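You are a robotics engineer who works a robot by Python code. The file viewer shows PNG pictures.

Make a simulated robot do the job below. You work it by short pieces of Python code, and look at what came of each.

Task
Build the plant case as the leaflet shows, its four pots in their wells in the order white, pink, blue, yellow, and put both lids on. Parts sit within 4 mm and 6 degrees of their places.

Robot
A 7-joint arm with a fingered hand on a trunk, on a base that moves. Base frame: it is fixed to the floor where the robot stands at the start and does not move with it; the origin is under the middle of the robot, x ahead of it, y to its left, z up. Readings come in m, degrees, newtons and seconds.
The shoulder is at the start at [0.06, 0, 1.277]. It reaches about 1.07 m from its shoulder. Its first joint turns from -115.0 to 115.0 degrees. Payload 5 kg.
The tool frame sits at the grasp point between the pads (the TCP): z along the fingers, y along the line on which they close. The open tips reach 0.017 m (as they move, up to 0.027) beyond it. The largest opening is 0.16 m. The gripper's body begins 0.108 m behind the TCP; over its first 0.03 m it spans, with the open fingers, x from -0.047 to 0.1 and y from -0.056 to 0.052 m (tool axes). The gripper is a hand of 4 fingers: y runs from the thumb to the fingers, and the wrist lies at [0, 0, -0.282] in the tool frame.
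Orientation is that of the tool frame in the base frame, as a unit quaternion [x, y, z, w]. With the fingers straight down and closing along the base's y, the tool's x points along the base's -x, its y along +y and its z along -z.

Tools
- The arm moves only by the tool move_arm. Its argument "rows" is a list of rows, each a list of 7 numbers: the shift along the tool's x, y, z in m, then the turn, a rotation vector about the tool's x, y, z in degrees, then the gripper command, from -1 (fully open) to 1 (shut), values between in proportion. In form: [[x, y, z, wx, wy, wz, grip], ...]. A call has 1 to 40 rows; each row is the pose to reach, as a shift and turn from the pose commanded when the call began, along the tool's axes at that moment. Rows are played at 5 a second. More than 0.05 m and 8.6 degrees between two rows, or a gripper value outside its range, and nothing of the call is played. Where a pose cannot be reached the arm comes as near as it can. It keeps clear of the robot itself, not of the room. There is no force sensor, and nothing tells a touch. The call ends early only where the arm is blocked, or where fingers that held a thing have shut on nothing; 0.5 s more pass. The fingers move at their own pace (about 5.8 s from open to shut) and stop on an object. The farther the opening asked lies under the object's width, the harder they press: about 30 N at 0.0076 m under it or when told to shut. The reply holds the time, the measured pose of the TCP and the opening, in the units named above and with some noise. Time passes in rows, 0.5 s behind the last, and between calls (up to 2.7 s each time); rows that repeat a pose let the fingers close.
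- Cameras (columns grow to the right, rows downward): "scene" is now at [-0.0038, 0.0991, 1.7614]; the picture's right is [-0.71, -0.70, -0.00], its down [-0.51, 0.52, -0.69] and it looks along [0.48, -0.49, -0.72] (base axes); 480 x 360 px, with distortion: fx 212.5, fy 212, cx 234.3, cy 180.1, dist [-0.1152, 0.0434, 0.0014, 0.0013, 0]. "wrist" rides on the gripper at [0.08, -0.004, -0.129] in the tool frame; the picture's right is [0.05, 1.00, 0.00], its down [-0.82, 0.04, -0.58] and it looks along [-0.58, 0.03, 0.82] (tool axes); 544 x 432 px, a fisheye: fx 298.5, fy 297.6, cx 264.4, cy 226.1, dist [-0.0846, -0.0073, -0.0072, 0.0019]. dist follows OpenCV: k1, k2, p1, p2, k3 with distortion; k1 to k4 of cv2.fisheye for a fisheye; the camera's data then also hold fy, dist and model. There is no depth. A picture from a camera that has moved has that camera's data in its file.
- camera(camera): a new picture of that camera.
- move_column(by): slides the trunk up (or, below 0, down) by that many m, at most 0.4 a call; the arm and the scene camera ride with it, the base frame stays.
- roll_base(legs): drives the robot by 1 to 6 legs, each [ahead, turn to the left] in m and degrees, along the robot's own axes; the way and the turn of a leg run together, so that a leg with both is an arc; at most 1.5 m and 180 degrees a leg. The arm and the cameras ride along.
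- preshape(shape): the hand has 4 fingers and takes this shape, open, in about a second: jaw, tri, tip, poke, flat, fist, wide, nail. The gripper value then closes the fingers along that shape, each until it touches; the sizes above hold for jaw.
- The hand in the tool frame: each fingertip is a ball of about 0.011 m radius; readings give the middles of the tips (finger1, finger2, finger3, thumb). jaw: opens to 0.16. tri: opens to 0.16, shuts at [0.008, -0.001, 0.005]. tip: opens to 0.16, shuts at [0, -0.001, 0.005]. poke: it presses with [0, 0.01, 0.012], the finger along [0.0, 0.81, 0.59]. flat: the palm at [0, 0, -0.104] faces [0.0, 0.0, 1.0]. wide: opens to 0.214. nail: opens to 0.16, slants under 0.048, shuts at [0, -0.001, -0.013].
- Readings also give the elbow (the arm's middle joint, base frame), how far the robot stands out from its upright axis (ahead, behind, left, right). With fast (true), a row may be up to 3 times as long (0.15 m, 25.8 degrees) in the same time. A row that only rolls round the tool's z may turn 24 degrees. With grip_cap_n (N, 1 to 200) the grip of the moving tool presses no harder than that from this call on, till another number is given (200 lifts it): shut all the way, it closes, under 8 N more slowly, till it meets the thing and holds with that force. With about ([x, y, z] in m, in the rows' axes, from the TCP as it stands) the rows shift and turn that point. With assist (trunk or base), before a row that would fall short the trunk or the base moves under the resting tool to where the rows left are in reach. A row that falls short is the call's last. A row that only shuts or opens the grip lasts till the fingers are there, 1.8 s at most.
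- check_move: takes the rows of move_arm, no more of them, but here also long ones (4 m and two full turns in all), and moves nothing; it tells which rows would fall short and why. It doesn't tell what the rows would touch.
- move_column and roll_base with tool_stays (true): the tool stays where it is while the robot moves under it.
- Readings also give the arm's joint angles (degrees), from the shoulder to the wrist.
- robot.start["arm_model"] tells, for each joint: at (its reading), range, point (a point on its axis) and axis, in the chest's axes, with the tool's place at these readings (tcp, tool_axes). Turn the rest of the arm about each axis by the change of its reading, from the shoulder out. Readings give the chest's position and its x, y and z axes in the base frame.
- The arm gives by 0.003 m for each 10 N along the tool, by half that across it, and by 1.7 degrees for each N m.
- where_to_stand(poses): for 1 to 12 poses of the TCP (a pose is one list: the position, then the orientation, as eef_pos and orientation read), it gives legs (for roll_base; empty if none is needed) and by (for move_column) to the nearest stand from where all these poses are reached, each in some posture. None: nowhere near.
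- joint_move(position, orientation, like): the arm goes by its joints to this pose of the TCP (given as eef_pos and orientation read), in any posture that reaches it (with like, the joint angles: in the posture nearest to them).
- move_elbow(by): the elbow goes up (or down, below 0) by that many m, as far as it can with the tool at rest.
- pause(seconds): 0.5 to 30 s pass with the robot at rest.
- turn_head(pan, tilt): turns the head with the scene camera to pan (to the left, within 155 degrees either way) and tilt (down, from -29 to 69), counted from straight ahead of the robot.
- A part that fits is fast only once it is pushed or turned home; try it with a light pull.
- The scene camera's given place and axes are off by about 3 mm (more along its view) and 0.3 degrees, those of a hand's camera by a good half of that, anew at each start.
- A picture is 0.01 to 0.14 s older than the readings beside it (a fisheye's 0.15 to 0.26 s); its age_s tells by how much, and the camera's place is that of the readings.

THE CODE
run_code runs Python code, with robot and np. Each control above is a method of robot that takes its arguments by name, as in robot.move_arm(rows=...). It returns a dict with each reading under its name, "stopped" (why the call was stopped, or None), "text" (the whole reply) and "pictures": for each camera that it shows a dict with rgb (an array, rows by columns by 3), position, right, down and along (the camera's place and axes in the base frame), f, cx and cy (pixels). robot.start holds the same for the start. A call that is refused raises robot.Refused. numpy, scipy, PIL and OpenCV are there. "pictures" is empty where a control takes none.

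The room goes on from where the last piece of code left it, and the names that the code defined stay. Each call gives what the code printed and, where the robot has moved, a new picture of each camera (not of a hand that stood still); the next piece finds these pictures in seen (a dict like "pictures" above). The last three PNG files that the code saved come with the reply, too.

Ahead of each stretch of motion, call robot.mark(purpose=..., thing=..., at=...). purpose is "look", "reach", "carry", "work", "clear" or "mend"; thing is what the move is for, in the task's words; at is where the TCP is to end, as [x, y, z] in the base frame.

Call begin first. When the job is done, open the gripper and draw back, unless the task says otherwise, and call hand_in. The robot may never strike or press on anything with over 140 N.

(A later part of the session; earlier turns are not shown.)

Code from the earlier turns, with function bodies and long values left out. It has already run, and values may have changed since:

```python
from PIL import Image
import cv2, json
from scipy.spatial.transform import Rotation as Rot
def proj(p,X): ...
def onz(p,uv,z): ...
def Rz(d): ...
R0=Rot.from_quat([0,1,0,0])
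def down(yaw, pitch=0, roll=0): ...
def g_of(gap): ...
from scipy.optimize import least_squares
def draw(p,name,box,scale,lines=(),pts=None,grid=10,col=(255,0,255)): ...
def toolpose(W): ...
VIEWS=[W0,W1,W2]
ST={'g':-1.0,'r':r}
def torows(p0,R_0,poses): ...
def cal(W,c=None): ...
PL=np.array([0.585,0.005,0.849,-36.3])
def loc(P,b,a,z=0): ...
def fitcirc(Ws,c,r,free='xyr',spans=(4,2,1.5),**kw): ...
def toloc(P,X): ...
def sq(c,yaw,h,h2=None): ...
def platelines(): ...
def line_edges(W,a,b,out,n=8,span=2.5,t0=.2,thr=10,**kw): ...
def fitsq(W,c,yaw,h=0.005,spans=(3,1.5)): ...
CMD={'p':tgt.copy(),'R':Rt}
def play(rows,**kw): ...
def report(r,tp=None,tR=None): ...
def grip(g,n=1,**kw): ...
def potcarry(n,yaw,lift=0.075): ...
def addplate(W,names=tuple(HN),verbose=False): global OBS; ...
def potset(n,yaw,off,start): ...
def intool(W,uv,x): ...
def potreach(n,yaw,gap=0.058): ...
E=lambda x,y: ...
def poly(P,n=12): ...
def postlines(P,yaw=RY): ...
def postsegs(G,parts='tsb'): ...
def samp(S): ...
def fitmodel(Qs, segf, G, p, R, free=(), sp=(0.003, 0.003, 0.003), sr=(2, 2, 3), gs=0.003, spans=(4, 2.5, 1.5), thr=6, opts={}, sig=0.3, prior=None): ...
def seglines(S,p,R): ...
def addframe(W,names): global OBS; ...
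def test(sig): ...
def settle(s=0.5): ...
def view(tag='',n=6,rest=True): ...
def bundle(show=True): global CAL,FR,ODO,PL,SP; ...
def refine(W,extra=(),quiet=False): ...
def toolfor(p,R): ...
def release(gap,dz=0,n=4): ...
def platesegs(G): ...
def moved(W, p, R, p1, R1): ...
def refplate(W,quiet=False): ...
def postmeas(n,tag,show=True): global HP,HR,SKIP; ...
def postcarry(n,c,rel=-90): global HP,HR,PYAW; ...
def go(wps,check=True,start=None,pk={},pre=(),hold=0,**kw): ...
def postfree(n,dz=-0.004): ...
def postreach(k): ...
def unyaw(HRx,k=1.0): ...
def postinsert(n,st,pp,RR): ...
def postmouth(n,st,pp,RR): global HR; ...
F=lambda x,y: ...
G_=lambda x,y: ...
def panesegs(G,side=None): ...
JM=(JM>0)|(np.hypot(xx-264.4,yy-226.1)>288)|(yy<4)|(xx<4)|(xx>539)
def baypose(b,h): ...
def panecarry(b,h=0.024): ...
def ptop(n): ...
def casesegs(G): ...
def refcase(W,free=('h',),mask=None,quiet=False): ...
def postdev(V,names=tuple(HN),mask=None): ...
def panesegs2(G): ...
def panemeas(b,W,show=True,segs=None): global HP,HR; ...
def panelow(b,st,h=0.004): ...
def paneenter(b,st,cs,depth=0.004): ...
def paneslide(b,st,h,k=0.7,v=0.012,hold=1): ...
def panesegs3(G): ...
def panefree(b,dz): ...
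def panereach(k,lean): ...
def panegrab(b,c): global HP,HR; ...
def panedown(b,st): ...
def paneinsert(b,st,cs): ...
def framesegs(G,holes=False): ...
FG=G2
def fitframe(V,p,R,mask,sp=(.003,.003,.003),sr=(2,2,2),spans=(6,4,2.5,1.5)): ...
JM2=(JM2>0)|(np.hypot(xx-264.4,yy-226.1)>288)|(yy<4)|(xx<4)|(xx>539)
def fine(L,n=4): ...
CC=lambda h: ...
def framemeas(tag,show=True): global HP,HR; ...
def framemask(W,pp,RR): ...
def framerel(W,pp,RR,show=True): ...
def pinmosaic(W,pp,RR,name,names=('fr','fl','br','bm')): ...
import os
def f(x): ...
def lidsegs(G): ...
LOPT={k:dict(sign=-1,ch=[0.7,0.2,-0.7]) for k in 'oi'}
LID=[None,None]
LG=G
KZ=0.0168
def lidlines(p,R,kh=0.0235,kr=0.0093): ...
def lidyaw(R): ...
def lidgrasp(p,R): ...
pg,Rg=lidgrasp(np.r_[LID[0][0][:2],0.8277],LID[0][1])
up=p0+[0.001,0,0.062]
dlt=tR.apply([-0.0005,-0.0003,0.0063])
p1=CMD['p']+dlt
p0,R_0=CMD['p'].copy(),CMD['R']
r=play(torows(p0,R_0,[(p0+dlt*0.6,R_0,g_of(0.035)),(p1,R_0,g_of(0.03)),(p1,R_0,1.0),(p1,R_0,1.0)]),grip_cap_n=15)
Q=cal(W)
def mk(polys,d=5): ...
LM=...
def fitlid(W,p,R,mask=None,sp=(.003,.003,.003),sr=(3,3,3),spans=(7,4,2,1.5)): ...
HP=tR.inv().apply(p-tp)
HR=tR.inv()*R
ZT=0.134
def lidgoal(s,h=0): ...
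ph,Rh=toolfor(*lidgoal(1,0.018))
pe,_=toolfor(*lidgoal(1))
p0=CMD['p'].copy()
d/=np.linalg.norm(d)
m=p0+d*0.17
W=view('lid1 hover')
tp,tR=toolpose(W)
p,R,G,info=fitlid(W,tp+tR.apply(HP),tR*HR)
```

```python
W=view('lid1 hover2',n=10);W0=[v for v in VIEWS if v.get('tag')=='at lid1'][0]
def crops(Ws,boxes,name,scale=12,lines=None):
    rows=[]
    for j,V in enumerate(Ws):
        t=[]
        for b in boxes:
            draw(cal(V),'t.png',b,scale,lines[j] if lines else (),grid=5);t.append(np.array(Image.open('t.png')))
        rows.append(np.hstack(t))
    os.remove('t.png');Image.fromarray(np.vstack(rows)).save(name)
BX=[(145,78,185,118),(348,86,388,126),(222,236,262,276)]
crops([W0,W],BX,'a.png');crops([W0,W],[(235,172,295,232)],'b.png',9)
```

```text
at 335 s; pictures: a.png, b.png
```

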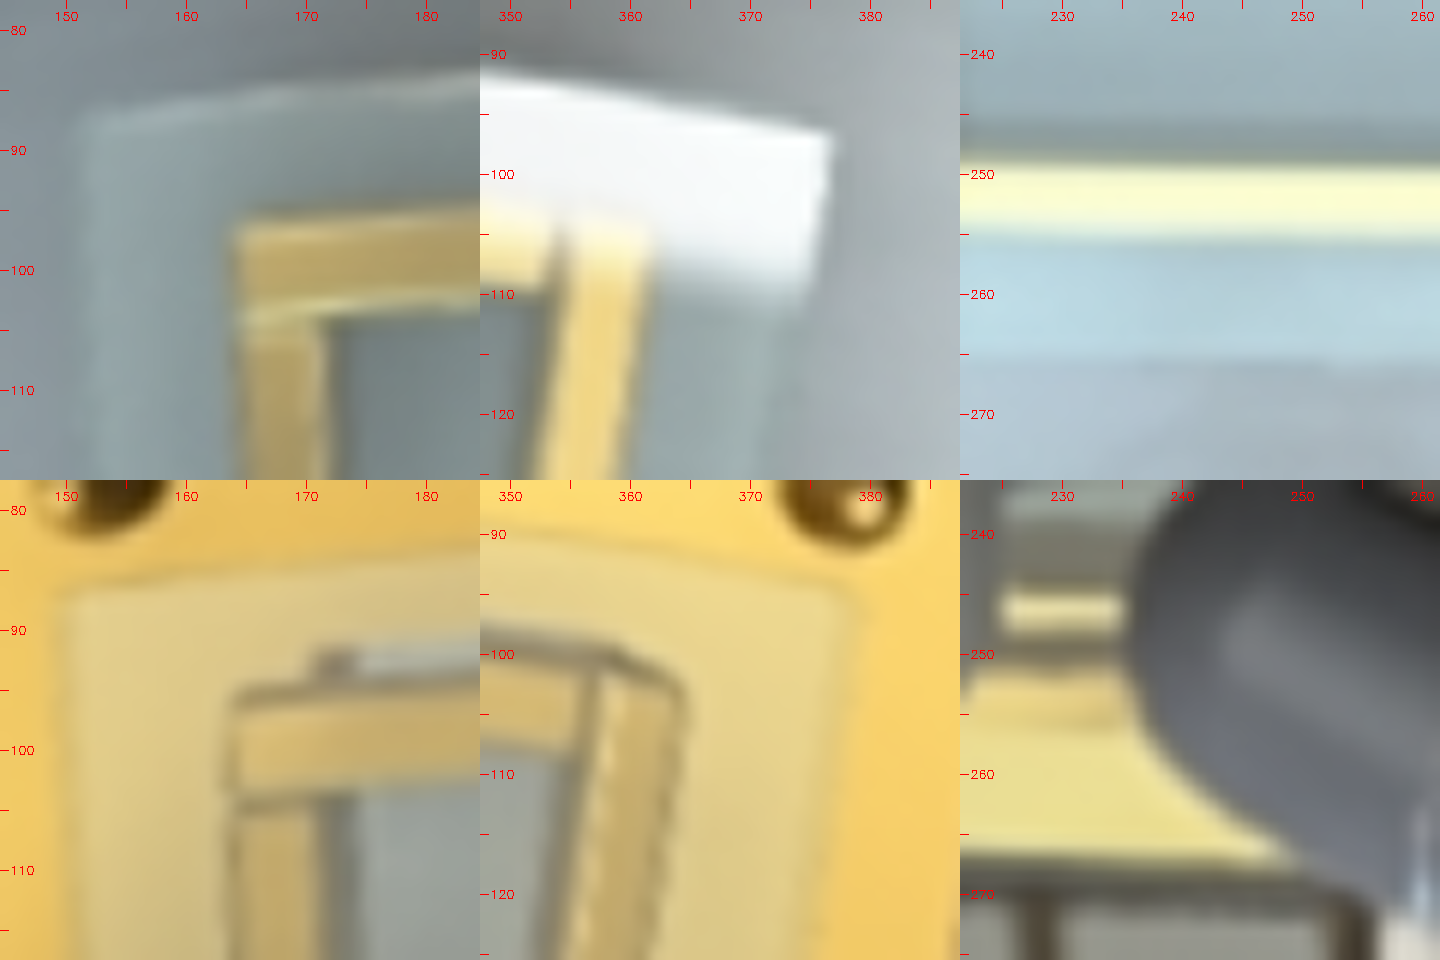

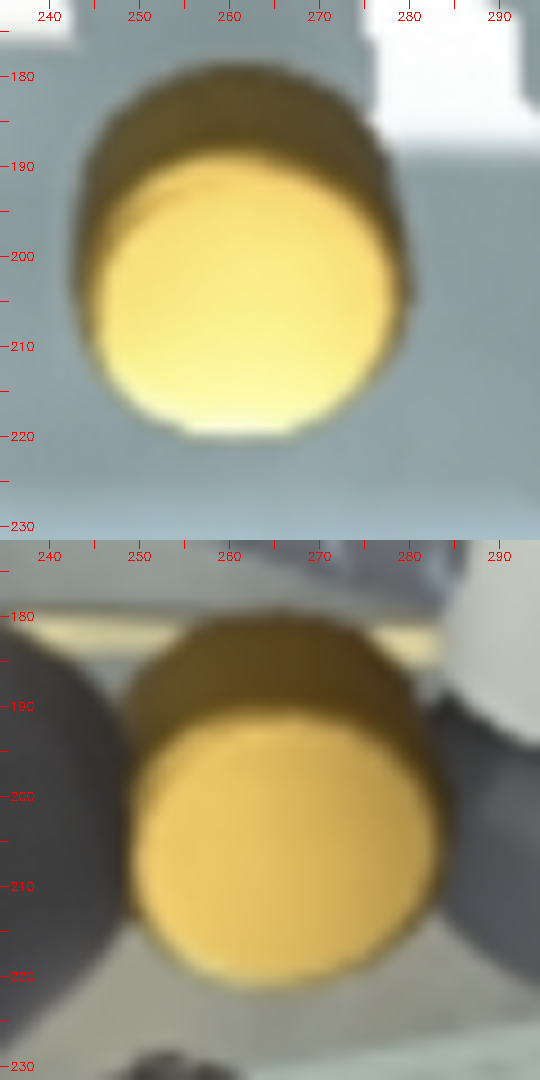

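```python
p0_,R0_=LID[0];Q0=cal(W0)
PX0=[((151,86.7),0.003),((376.8,96.3),0.003),((163.8,96.1),0),((362,103.8),0),((261.3,204),0.0235),((230,249.2),0),((230,255.3),0)]
LP=np.array([R0_.inv().apply(onz(Q0,[uv],p0_[2]+z)[0]-p0_) for uv,z in PX0]);print(LP*1000)
def lidpnp(W,px):
    global HP,HR
    Q=cal(W);tp,tR=toolpose(W);p,R=tp+tR.apply(HP),tR*HR
    def f(x):
        e=proj(Q,p+x[:3]+(R*Rot.from_rotvec(x[3:],degrees=True)).apply(LP))-px
        return np.r_[e[:5].ravel()/.4,e[5:,1]/.4,x[:3]/.003,x[3:]/3]
    s=least_squares(f,np.zeros(6),x_scale=[.001]*3+[1]*3);print('res',np.round(s.fun[:12]*.4,1))
    p,R=p+s.x[:3],R*Rot.from_rotvec(s.x[3:],degrees=True);HP=tR.inv().apply(p-tp);HR=tR.inv()*R;return p,R
def lidmask(W,p,R,h=0.064):
    M=np.zeros((432,544),np.uint8);cv2.fillPoly(M,[np.round(proj(cal(W),p+R.apply(poly(sq([0,0,0.002],0,h),20)))).astype(np.int32)],1);return M>0
def lidrel(W,p,R,s,extra=None):
    M=lidmask(W,p,R)|LM|JM|JM2
    if extra is not None: M|=extra
    pf,Rf,_,info=fitframe(W,loc(PL,0,0.001,ZT),Rz(PL[3]-0.1),M,sp=(.002,.002,.002),sr=(.1,.1,.2));print('frame',np.round((pf-loc(PL,0,0.001,ZT))*1000,1),info)
    e=Rf.inv().apply(p-pf)-[0,s*0.0675,0];print('lid rel mm',np.round(e*1000,1),'deg',np.round((Rf.inv()*R).as_rotvec(degrees=True),2));return pf,Rf
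p,R=lidpnp(W,np.array([(149.7,86.3),(379.3,94.7),(163.9,95.3),(364.7,102.7),(266.2,205.7),(230,251.0),(230,256.6)]))
print(HP);pf,Rf=lidrel(W,p,R,1)
draw(cal(W),'a.png',(0,40,420,310),3.3,lidlines(p,R)+fine(seglines(framesegs(FG),pf,Rf)))
```

```text
[[-61.5778 -60.9405   3.2794]
 [-61.2991  61.6352   3.1992]
 [-54.8413 -54.5421   0.249 ]
 [-54.7246  54.4117   0.1782]
 [ -0.4258  -0.1159  23.5019]
 [ 50.0876 -18.3999  -0.1834]
 [ 55.6404 -18.5257  -0.2049]]
res [ 0.4 -0.2  0.2  0.4 -0.6  0.5  0.  -0.2 -0.  -0.5 -0.2  0.3]
[ 0.0005 -0.0006  0.0259]
frame [-0.3 -1.7 -0.6] {'h': (37, 0.18, 0.18), 'i': (37, 0.16, 0.17), 'o': (50, 0.13, 0.14), 'sd': array([0.03, 0.06, 0.09, 0.05, 0.06, 0.02])}
lid rel mm [-2.9  0.7 17.3] deg [-4.87  1.26 -0.26]
at 335 s; pictures: a.png
```

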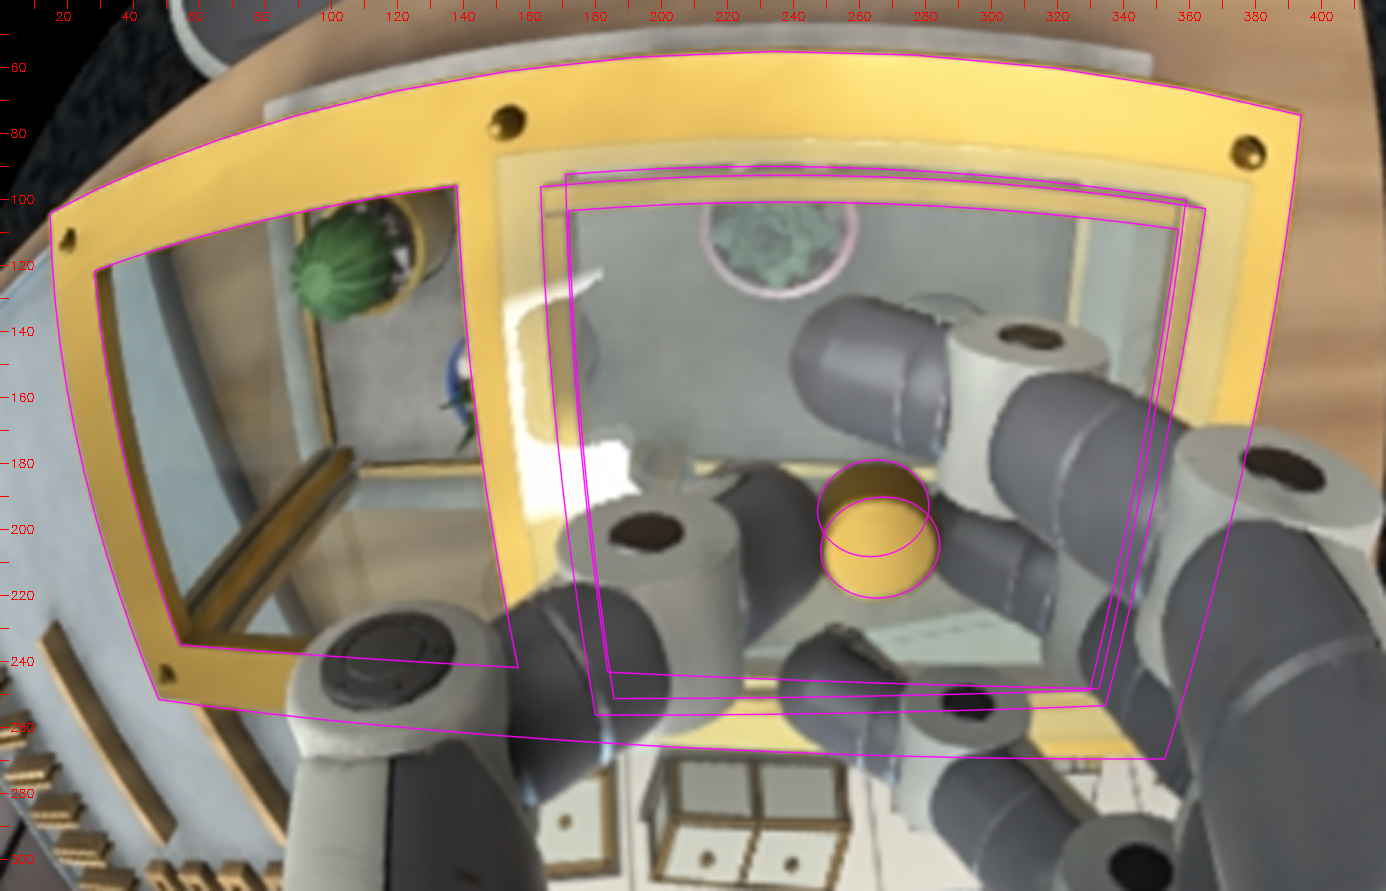

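```python
def lidmove(W,pf,Rf,s,h,gain=1.0):
    tp,tR=toolpose(W);pt,Rt=toolfor(pf+Rf.apply([0,s*0.0675,h]),Rf);d=pt-tp;d[:2]*=gain
    return CMD['p']+d,Rt*tR.inv()*CMD['R']
pc,Rc_=lidmove(W,pf,Rf,1,0.008,0.9);print(np.round((pc-CMD['p'])*1000,1))
go([dict(p=pc,R=Rc_,g=1.0,v=0.008)],hold=2)
W=view('lid1 low',n=10);tp,tR=toolpose(W);p,R=tp+tR.apply(HP),tR*HR;print(ST['r']['fingertips'])
pf,Rf=lidrel(W,p,R,1)
def marks(p,R): return [p+R.apply(np.array([x-d,x+d])) for x in LP for d in np.eye(3)[:2]*0.0006]
crops([W,W],BX,'a.png',lines=[(),marks(p,R)])
draw(cal(W),'b.png',(120,50,420,310),4,lidlines(p,R))
```

```text
[ 0.1 -3.3 -9.3]
t 336.0 tcp [0.6258 0.059  1.0119] gap 0.0056 cam-cmd [-1.6  1.5 -0.2] eef-cmd [-0.9  0.   0.7] deg [ 0.16  0.2  -0.05] J [-36.  54.  46.  87. -60.  61. -20.] chest z 1.2774 
[[0.0303, -0.0016, 0.0028], [0.0006, 0.0186, 0.0079], [-0.0291, -0.0037, 0.0035], [0.0003, -0.0186, 0.0034]]
frame [-0.3  0.4 -1. ] {'h': (33, 0.32, 0.33), 'i': (41, 0.16, 0.17), 'o': (50, 0.09, 0.12), 'sd': array([0.03, 0.06, 0.07, 0.04, 0.06, 0.02])}
lid rel mm [ 0.8 -0.2  7.2] deg [ 0.21 -0.03 -0.15]
at 336 s; pictures: scene, wrist, a.png, b.png
```

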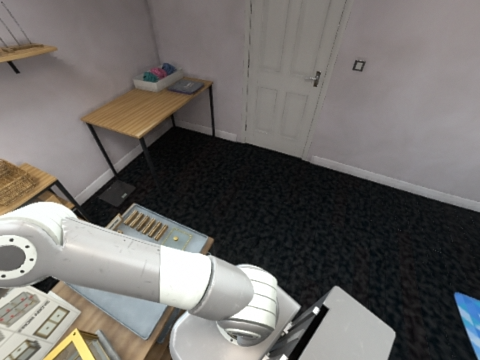

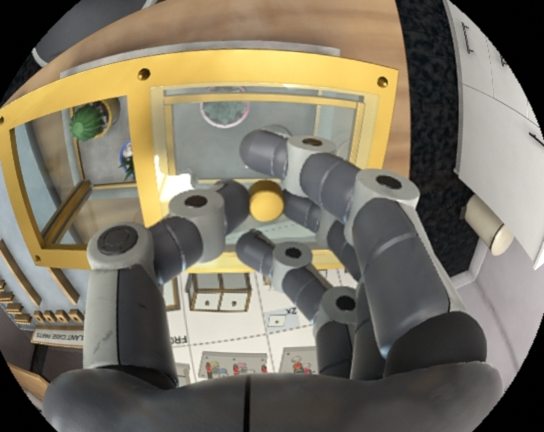

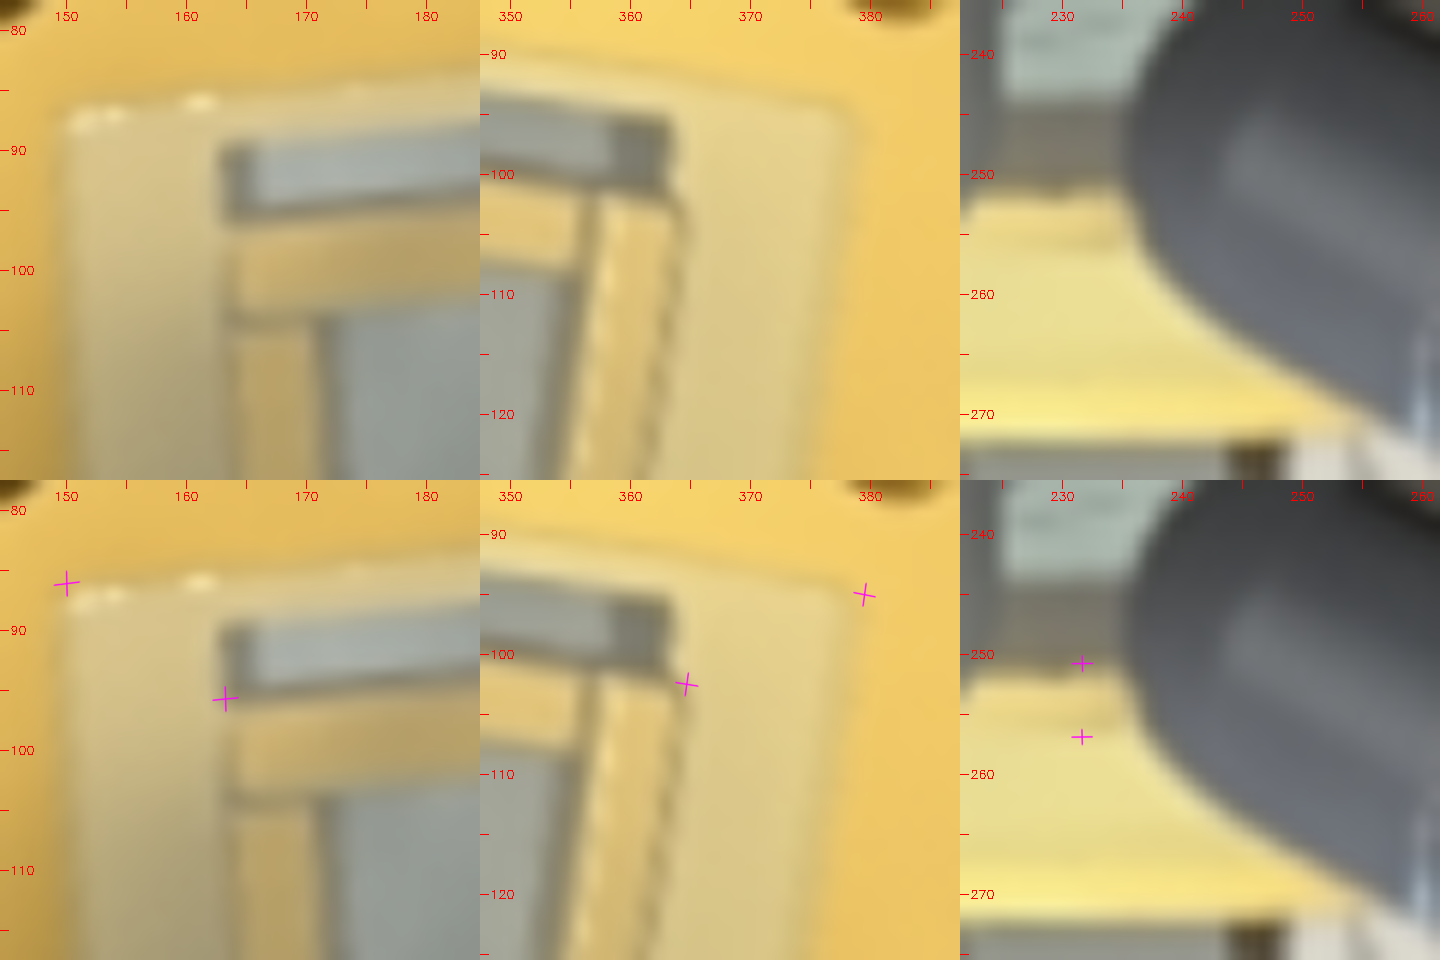

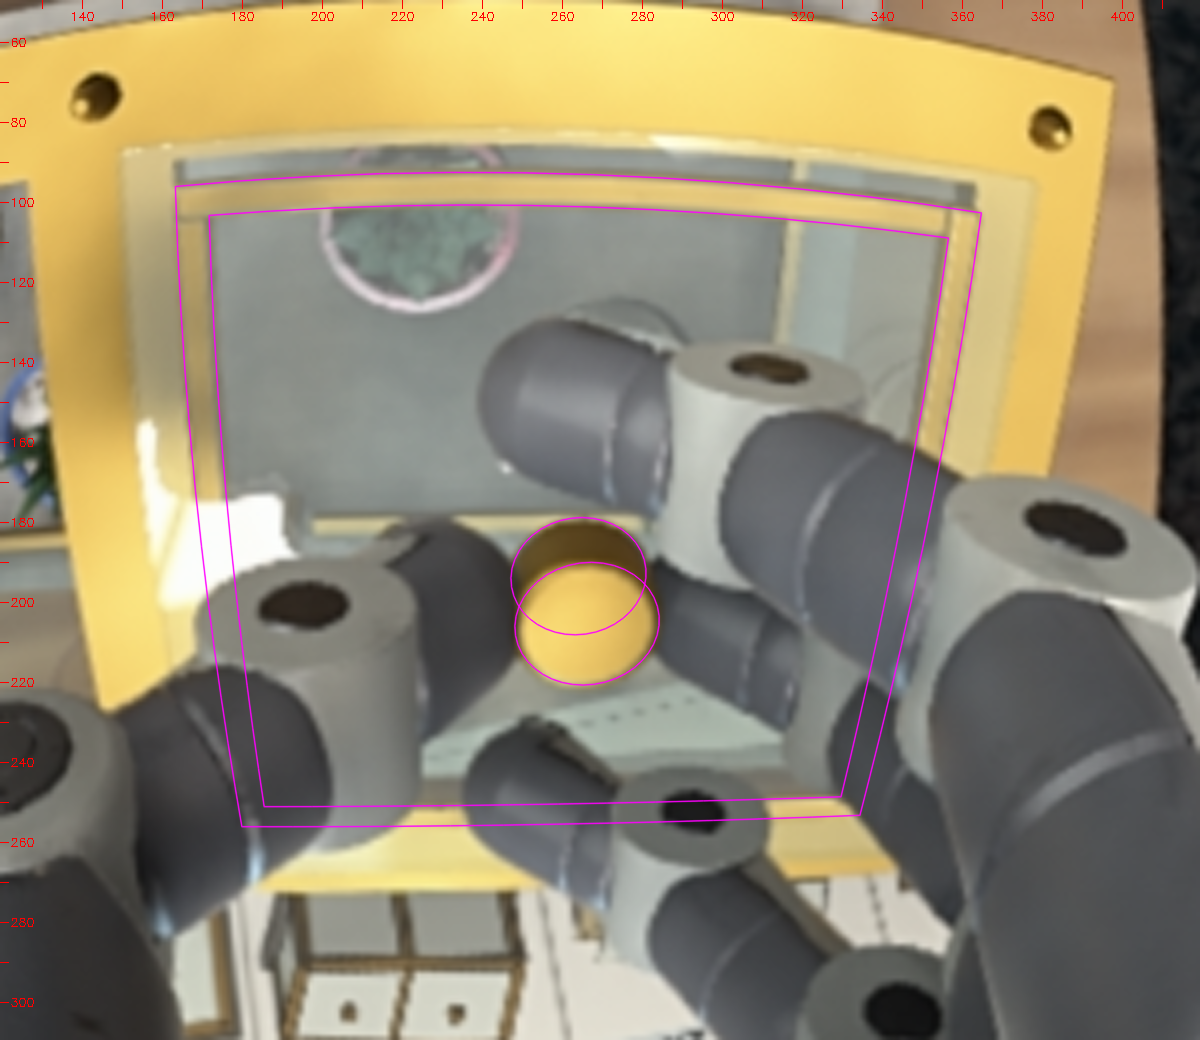

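```python
pc,_=lidmove(W,pf,Rf,1,-0.0025,0.6);print(np.round((pc-CMD['p'])*1000,1))
go([dict(p=pc,R=CMD['R'],g=1.0,v=0.003)],hold=2)
W=view('lid1 set',n=10);tp,tR=toolpose(W);p,R=tp+tR.apply(HP),tR*HR;print(ST['r']['fingertips'])
pf,Rf=lidrel(W,p,R,1)
crops([W,W],BX,'a.png',lines=[(),marks(pf+Rf.apply([0,0.0675,0]),Rf)])
draw(cal(W),'b.png',(120,50,420,310),4,lidlines(pf+Rf.apply([0,0.0675,0]),Rf))
```

```text
[-0.3  0.4 -9.7]
t 337.3 tcp [0.6258 0.058  1.005 ] gap 0.0057 cam-cmd [-1.4 -0.   2.5] eef-cmd [-0.9 -0.1  3.3] deg [ 0.13  0.16 -0.11] J [-36.  55.  45.  87. -60.  61. -19.] chest z 1.2774 
[[0.0303, -0.0016, 0.0028], [0.0006, 0.0186, 0.0079], [-0.0291, -0.0037, 0.0035], [0.0003, -0.0186, 0.0034]]
frame [-0.4 -1.1 -0.7] {'h': (30, 0.31, 0.33), 'i': (43, 0.07, 0.11), 'o': (50, 0.12, 0.13), 'sd': array([0.03, 0.06, 0.06, 0.04, 0.05, 0.02])}
lid rel mm [0.5 0.2 0. ] deg [ 0.21 -0.04 -0.13]
at 337 s; pictures: scene, wrist, a.png, b.png
```

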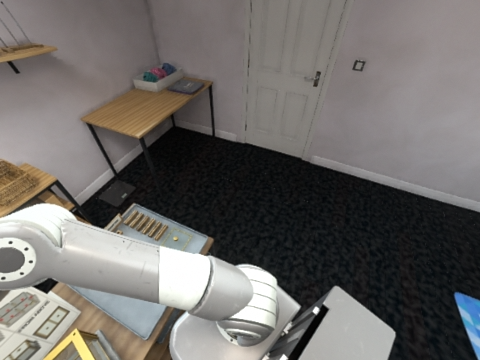

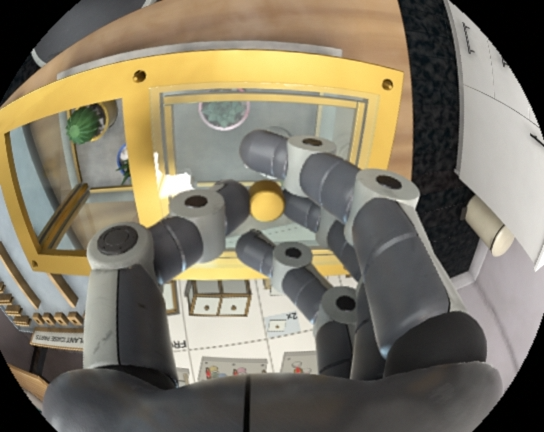

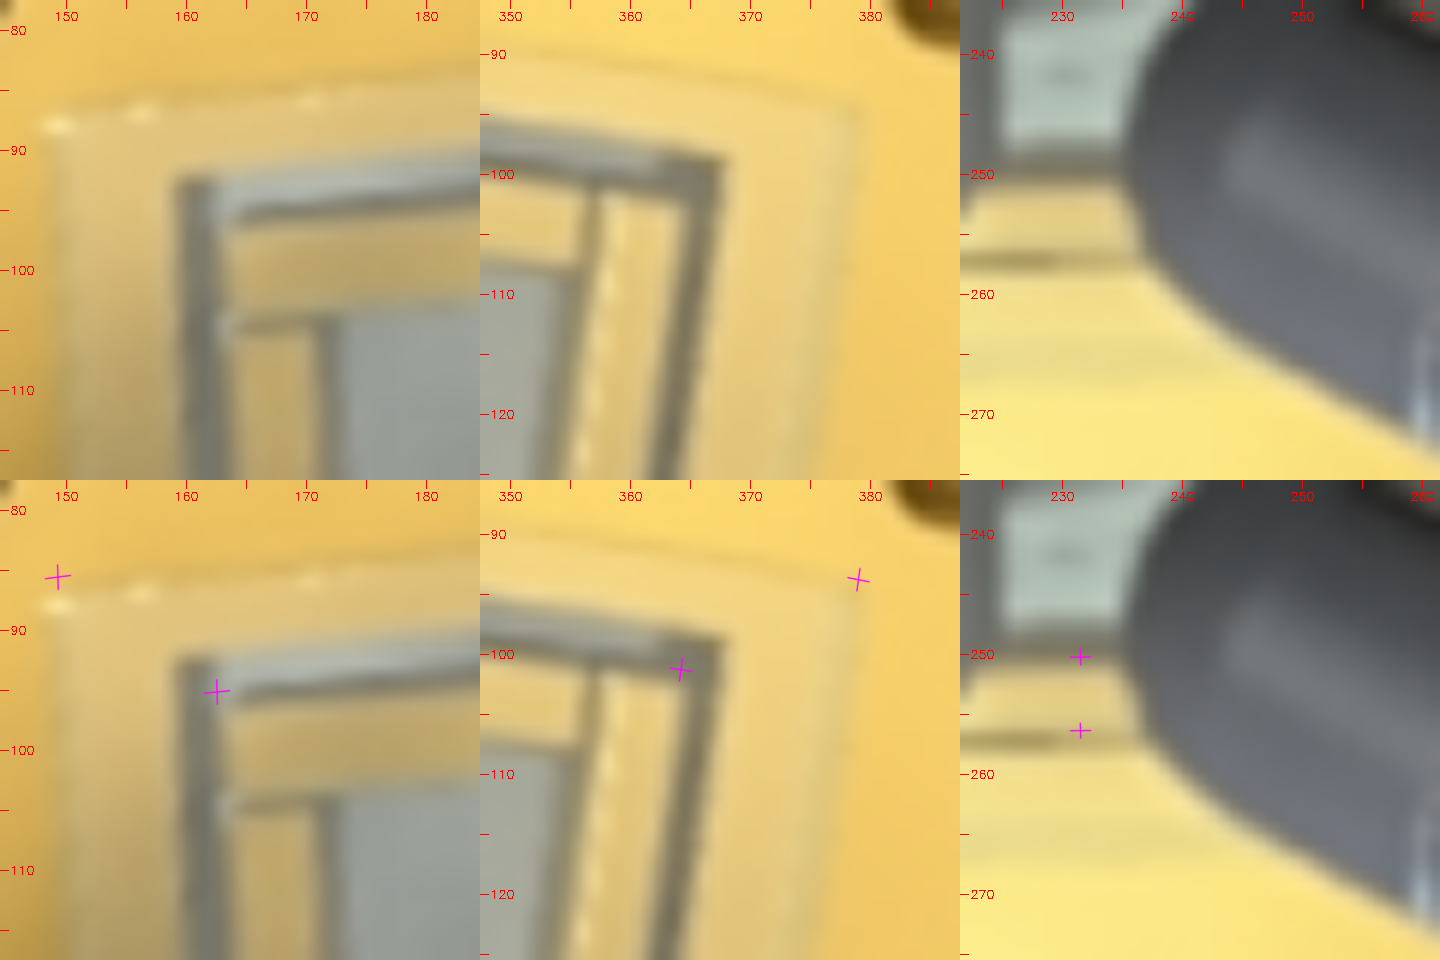

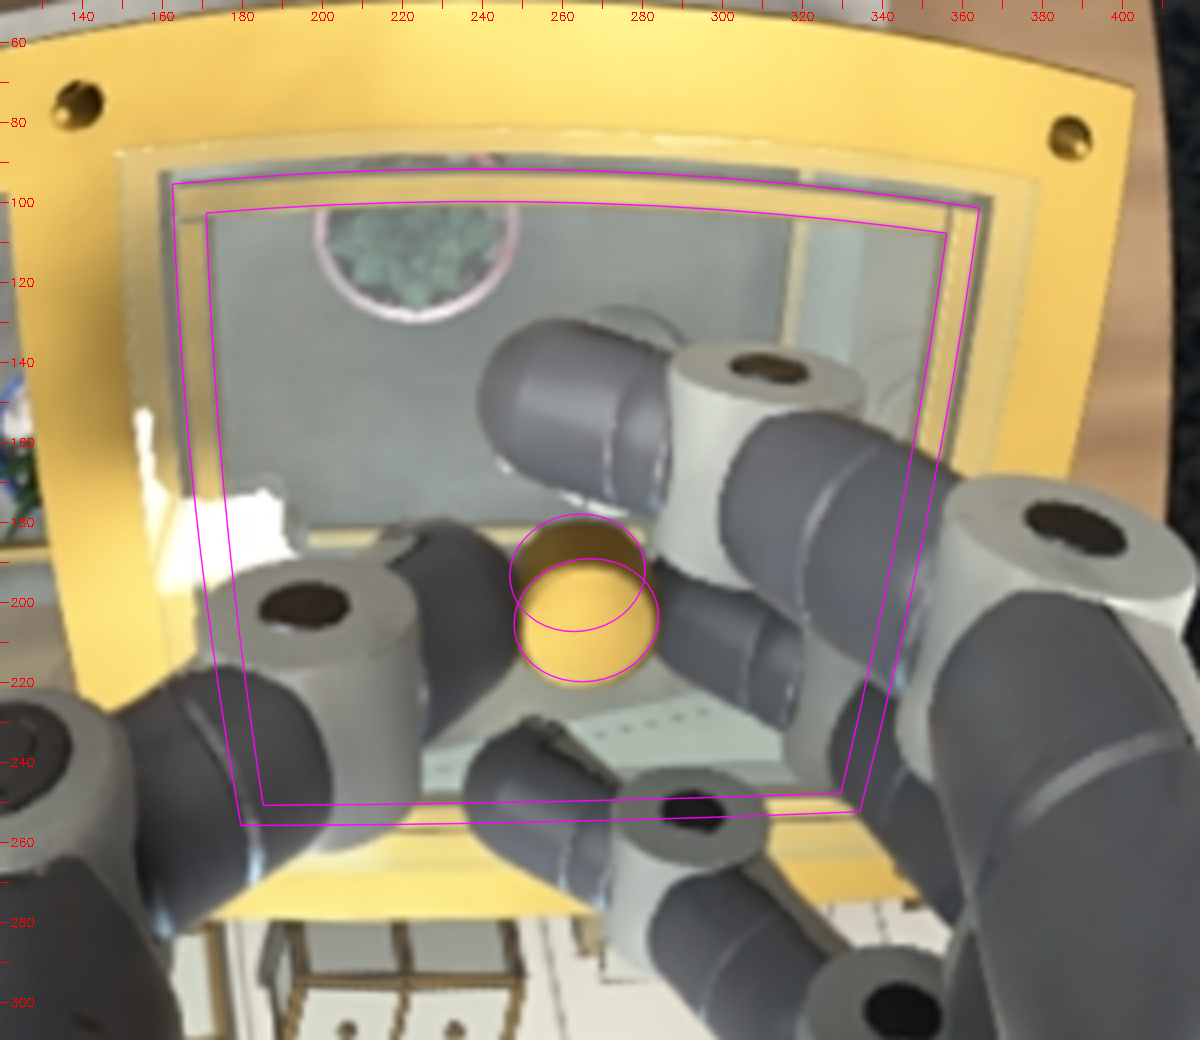

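```python
p0=CMD['p'].copy();up=p0+[0,0,0.05]
robot.mark(purpose='clear',thing='first lid',at=list(map(float,up)))
release(0.04,0.0028,n=5)
print(ST['r']['fingertips'])
if ST['r']['finger_gap']>0.03:
    W=view('lid1 free',rest=False);Image.fromarray(W['rgb']).save('b.png')
    PC=np.array([0.0003,-0.0003,0.005])
    Rg=down(lidyaw(LID[1][1]),0,6.0);pg=np.r_[LID[1][0][:2],0.8277+KZ+0.0008]-Rg.apply(PC)
    robot.mark(purpose='reach',thing='second lid',at=list(map(float,pg)))
    d=pg-up;d[2]=0;d/=np.linalg.norm(d);m=up+d*0.32+[0,0,-0.015]
    go([dict(p=up,R=CMD['R'],g=g_of(0.04),v=0.018,b=0.015),dict(p=m,R=down(-29,0,6.5),v=0.045,b=0.06),dict(p=pg+[0,0,0.05],R=Rg,v=0.045,b=0.022),dict(p=pg+[0,0,0.003],R=Rg,v=0.015)],hold=2)
    W=view('at lid2')
    p,R,G,info=fitlid(W,*LID[1],mask=JM|JM2,sr=(.15,.15,1))
    print(p,R.as_rotvec(degrees=True),info);tp,tR=toolpose(W);print('knob in tool',tR.inv().apply(p+[0,0,KZ]-tp))
    draw(cal(W),'a.png',(120,60,420,310),4,lidlines(p,R))
```

```text
t 338.8 tcp [0.6259 0.0594 1.0079] gap 0.0539 cam-cmd [-1.2  1.4  2.6] eef-cmd [-0.8 -0.6  2.4] deg [-0.07  0.19 -0.12] J [-36.  55.  46.  87. -60.  61. -20.] chest z 1.2774 
[[0.0298, 0.0299, 0.0056], [0.0001, 0.0309, 0.0061], [-0.0301, 0.0302, 0.0063], [0.0002, -0.0449, 0.0029]]
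t 345.4 tcp [ 0.3408 -0.5551  0.8562] gap 0.0406 cam-cmd [-1.8 -0.3  2.9] eef-cmd [-0.8 -1.6  2.8] deg [-0.14  0.12 -0.05] J [ 41.  60.  38. 110. -67.  40. -87.] chest z 1.2776 
[ 0.3424 -0.5548  0.8281] [ -0.2035  -0.1033 -22.9403] {'i': (80, 0.17, 0.2), 'o': (84, 0.15, 0.19), 'sd': array([0.03, 0.05, 0.1 , 0.14, 0.08, 0.05])}
knob in tool [-0.0014 -0.0003  0.0113]
at 345 s; pictures: scene, wrist, b.png, a.png
```

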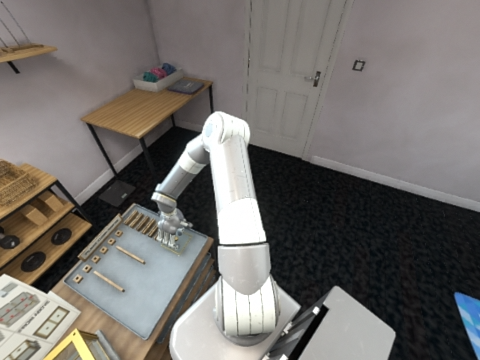

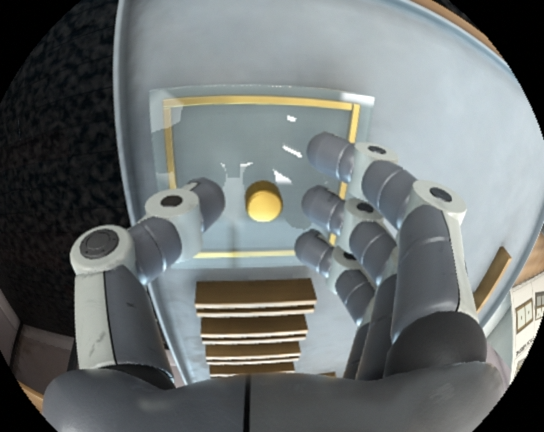

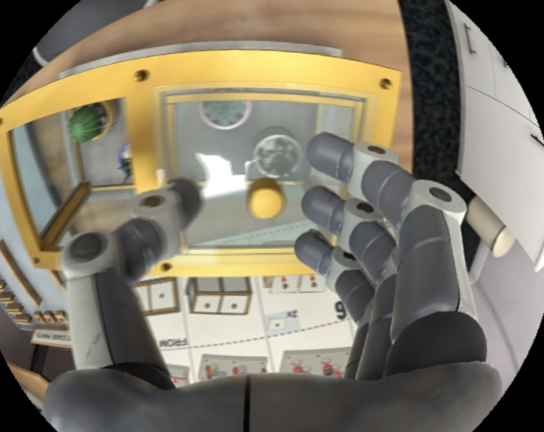

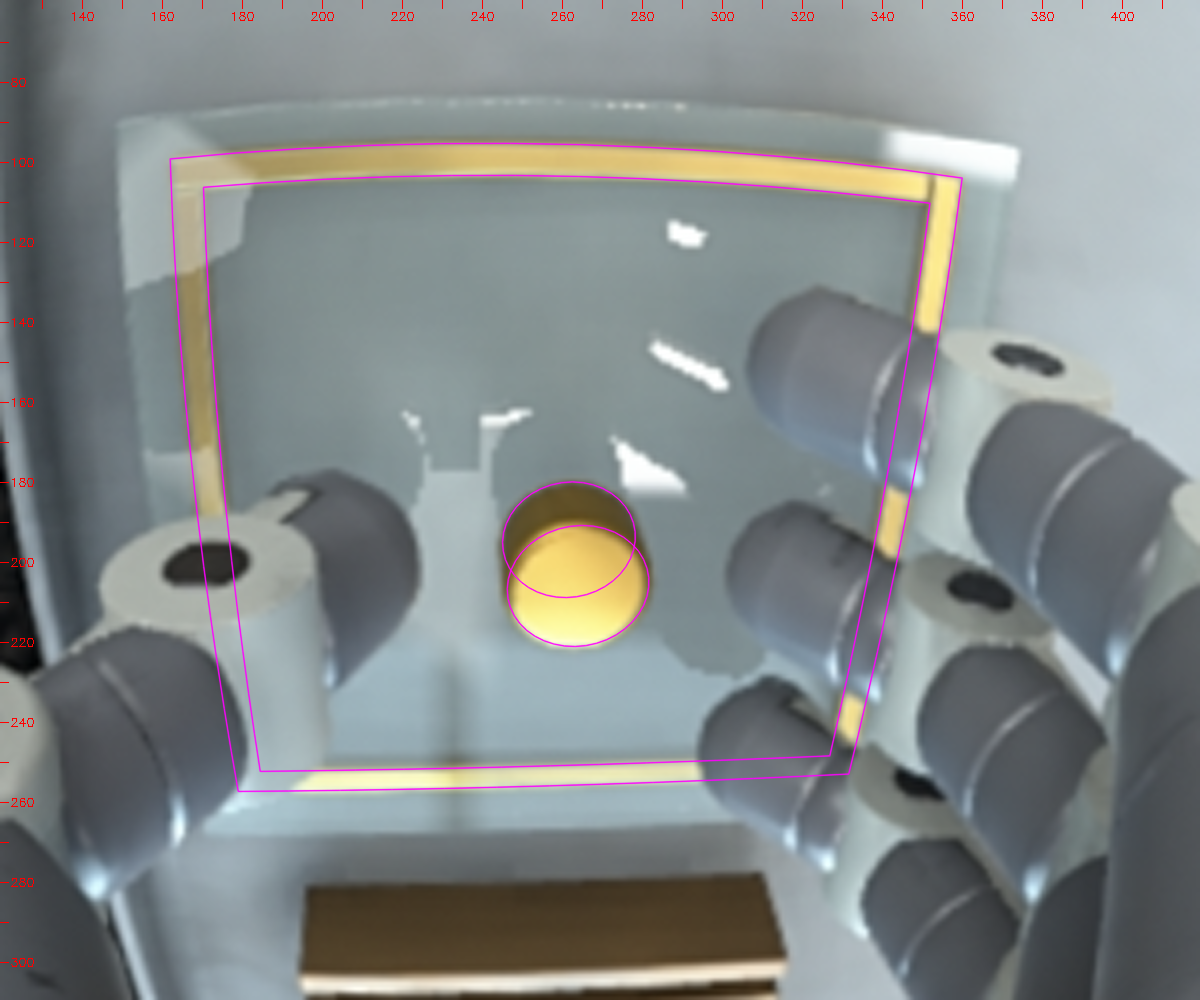

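```python
LID[1]=(p,R)
dlt=tR.apply([-0.0012,0,0])+[0,0,-0.0058];p1=CMD['p']+dlt;p0,R_0=CMD['p'].copy(),CMD['R']
r=play(torows(p0,R_0,[(p0+dlt*0.6,R_0,g_of(0.035)),(p1,R_0,g_of(0.03)),(p1,R_0,1.0),(p1,R_0,1.0)]),grip_cap_n=15);report(r);print(r['fingertips'])
W=view('lid2 gripped')
p,R,G,info=fitlid(W,*LID[1],sr=(1,1,1))
print(p,R.as_rotvec(degrees=True),info);tp,tR=toolpose(W);print('knob in tool',tR.inv().apply(p+R.apply([0,0,KZ])-tp))
draw(cal(W),'a.png',(120,60,420,310),4,lidlines(p,R))
```

```text
t 346.9 tcp [ 0.344  -0.5558  0.8494] gap 0.0227 cam-cmd [ 0.3 -0.4  1.9] eef-cmd [ 0.4 -0.4  3.4] deg [-0.1   0.06 -0.01] J [ 41.  60.  38. 110. -67.  39. -87.] chest z 1.2776 
[[0.0291, 0.0159, 0.0038], [0.0001, 0.0229, 0.0066], [-0.0298, 0.0167, 0.0041], [-0.0003, -0.0152, -0.0006]]
[ 0.3474 -0.552   0.827 ] [  1.1483  -0.8933 -22.82  ] {'i': (84, 0.3, 0.34), 'o': (86, 0.17, 0.18), 'sd': array([0.05, 0.11, 0.09, 0.57, 0.19, 0.11])}
knob in tool [-0.0014  0.0038  0.006 ]
at 347 s; pictures: scene, wrist, a.png
```

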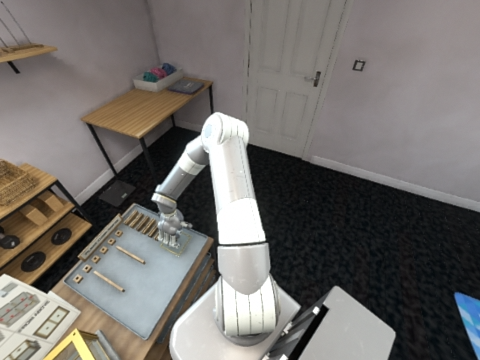

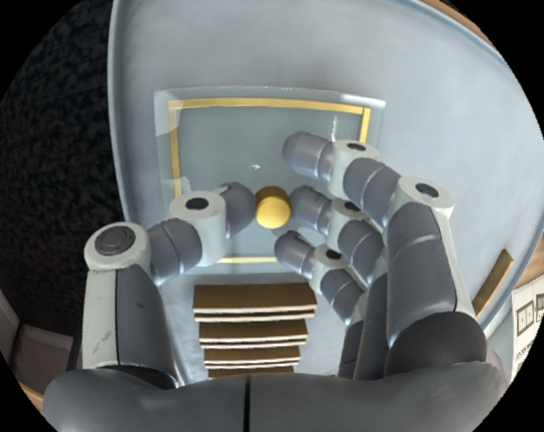

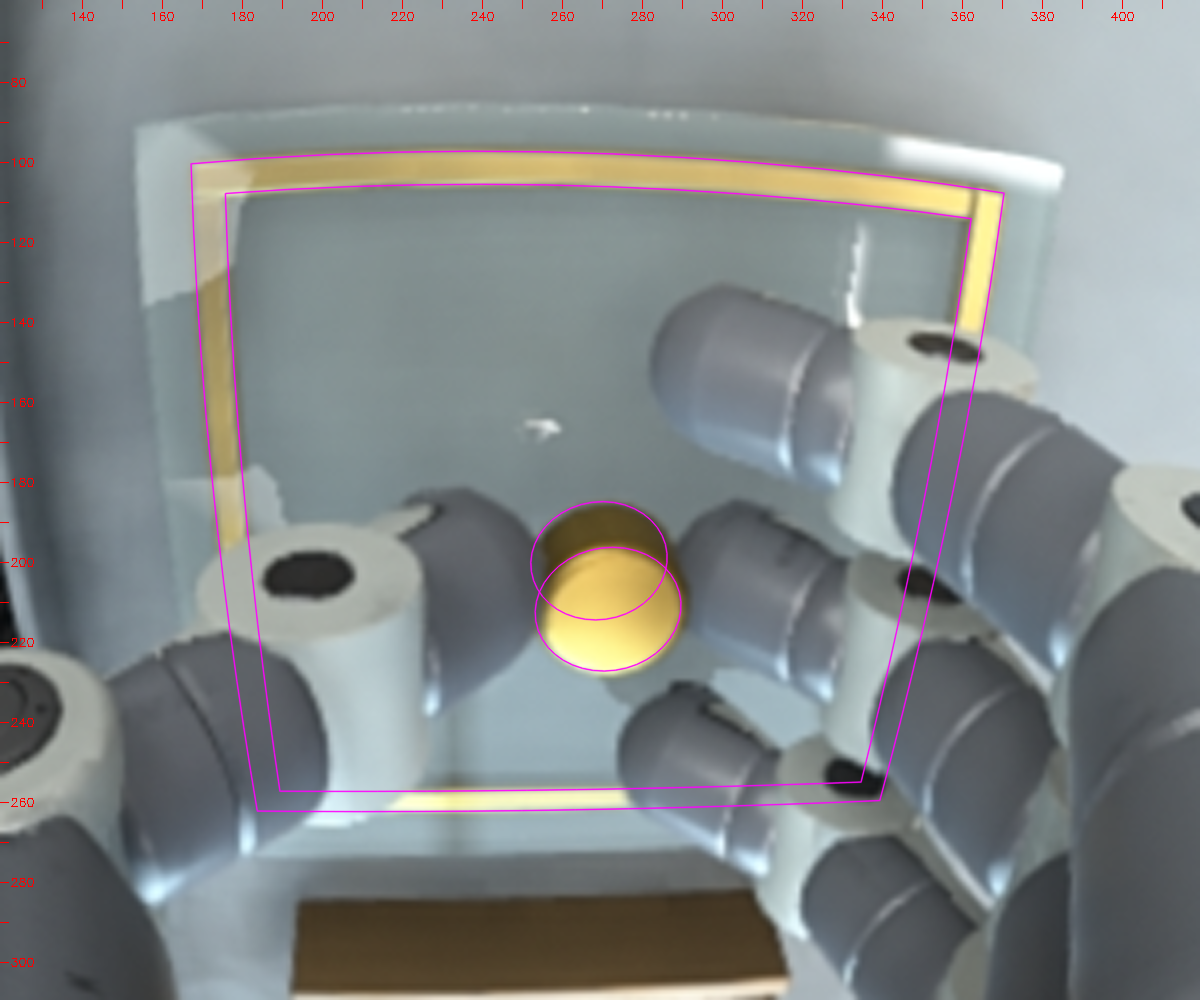

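```python
HP=tR.inv().apply(p-tp);HR=tR.inv()*R
pe,_=toolfor(*lidgoal(-1));robot.mark(purpose='carry',thing='second lid',at=list(map(float,pe)))
go([dict(p=CMD['p']+[0,0,0.02],R=CMD['R'],g=1.0,v=0.005)],hold=1)
W=view('lid2 lifted');tp,tR=toolpose(W);print(ST['r']['fingertips'])
p,R,G,info=fitlid(W,tp+tR.apply(HP),tR*HR,spans=(9,6,4,2,1.5),mask=LM|JM|JM2);print(p,R.as_rotvec(degrees=True),info);print('knob in tool',tR.inv().apply(p+R.apply([0,0,KZ])-tp))
draw(cal(W),'a.png',(120,60,420,310),4,lidlines(p,R))
```

```text
t 349.2 tcp [ 0.3452 -0.5555  0.8683] gap 0.0118 cam-cmd [ 1.5 -0.2  0.8] eef-cmd [0.5 0.2 1.3] deg [ 0.01  0.07 -0.3 ] J [ 42.  58.  39. 111. -65.  41. -88.] chest z 1.2775 
[[0.0306, 0.0096, 0.0037], [0.0002, 0.0234, 0.0082], [-0.0297, 0.0085, 0.0035], [0.0003, -0.0141, 0.0018]]
[ 0.3492 -0.5519  0.8425] [  1.471   -2.1778 -22.6519] {'i': (78, 0.32, 0.35), 'o': (83, 0.15, 0.22), 'sd': array([0.06, 0.17, 0.1 , 0.85, 0.26, 0.14])}
knob in tool [-0.0016  0.0034  0.0095]
at 349 s; pictures: scene, wrist, a.png
```

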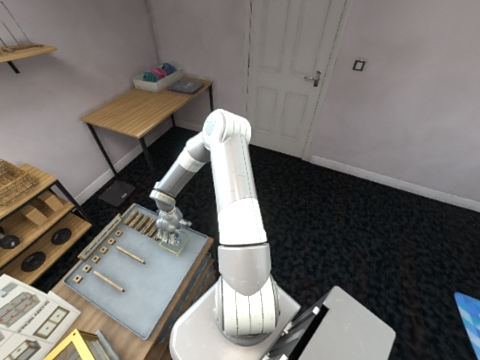

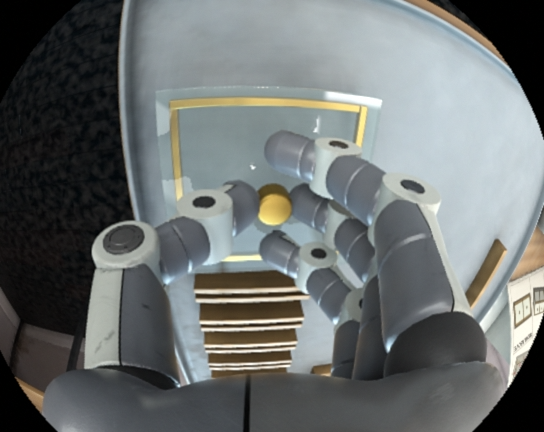

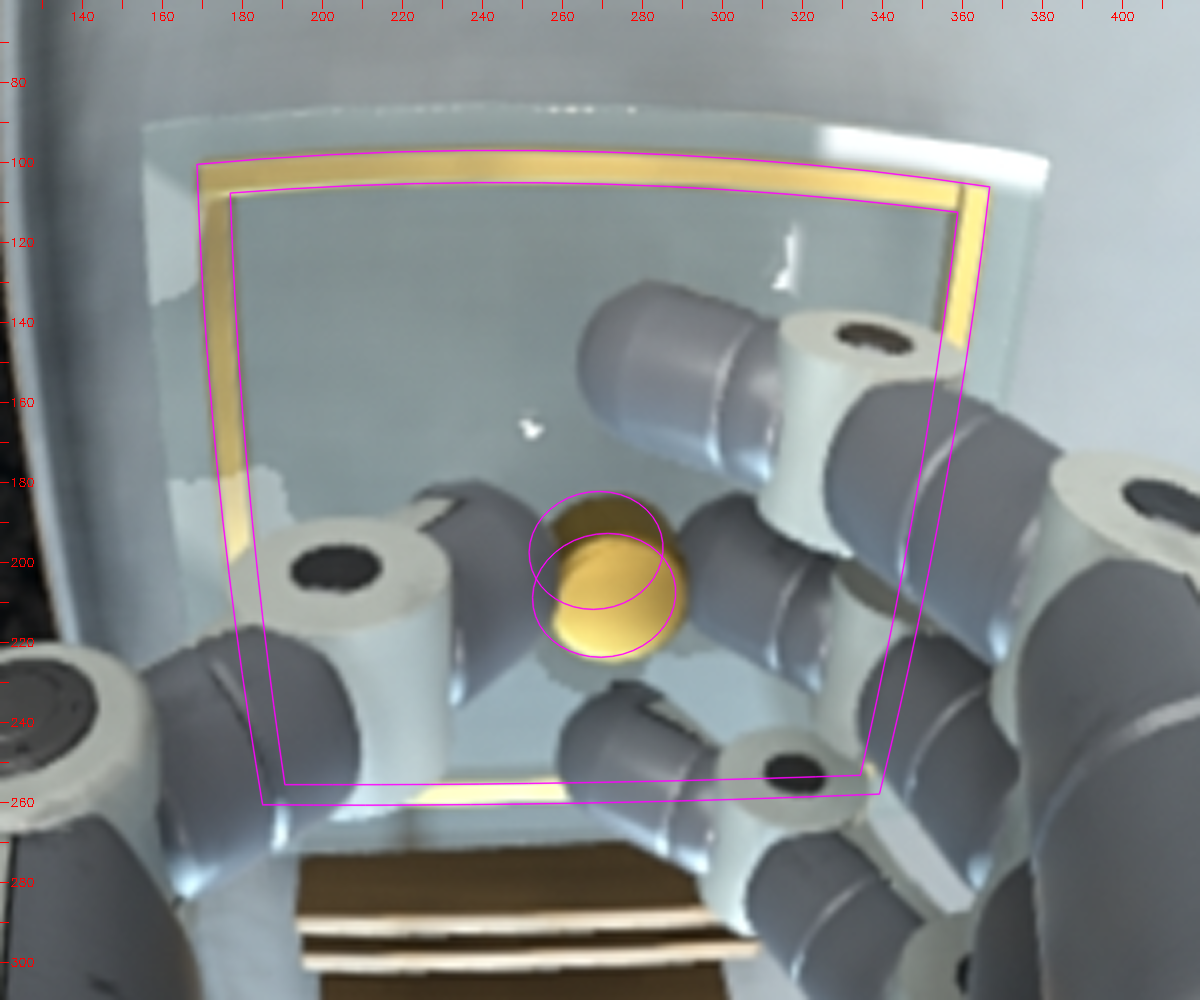

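```python
r=robot.camera(camera='wrist');print(r.get('fingertips'))
W=view('lid2 lifted2',n=10)
BX2=[(150,80,190,120),(350,88,390,128),(222,240,262,280)]
crops([W],BX2,'a.png');crops([W],[(240,172,305,237)],'b.png',10)
```

```text
None
at 349 s; pictures: a.png, b.png
```

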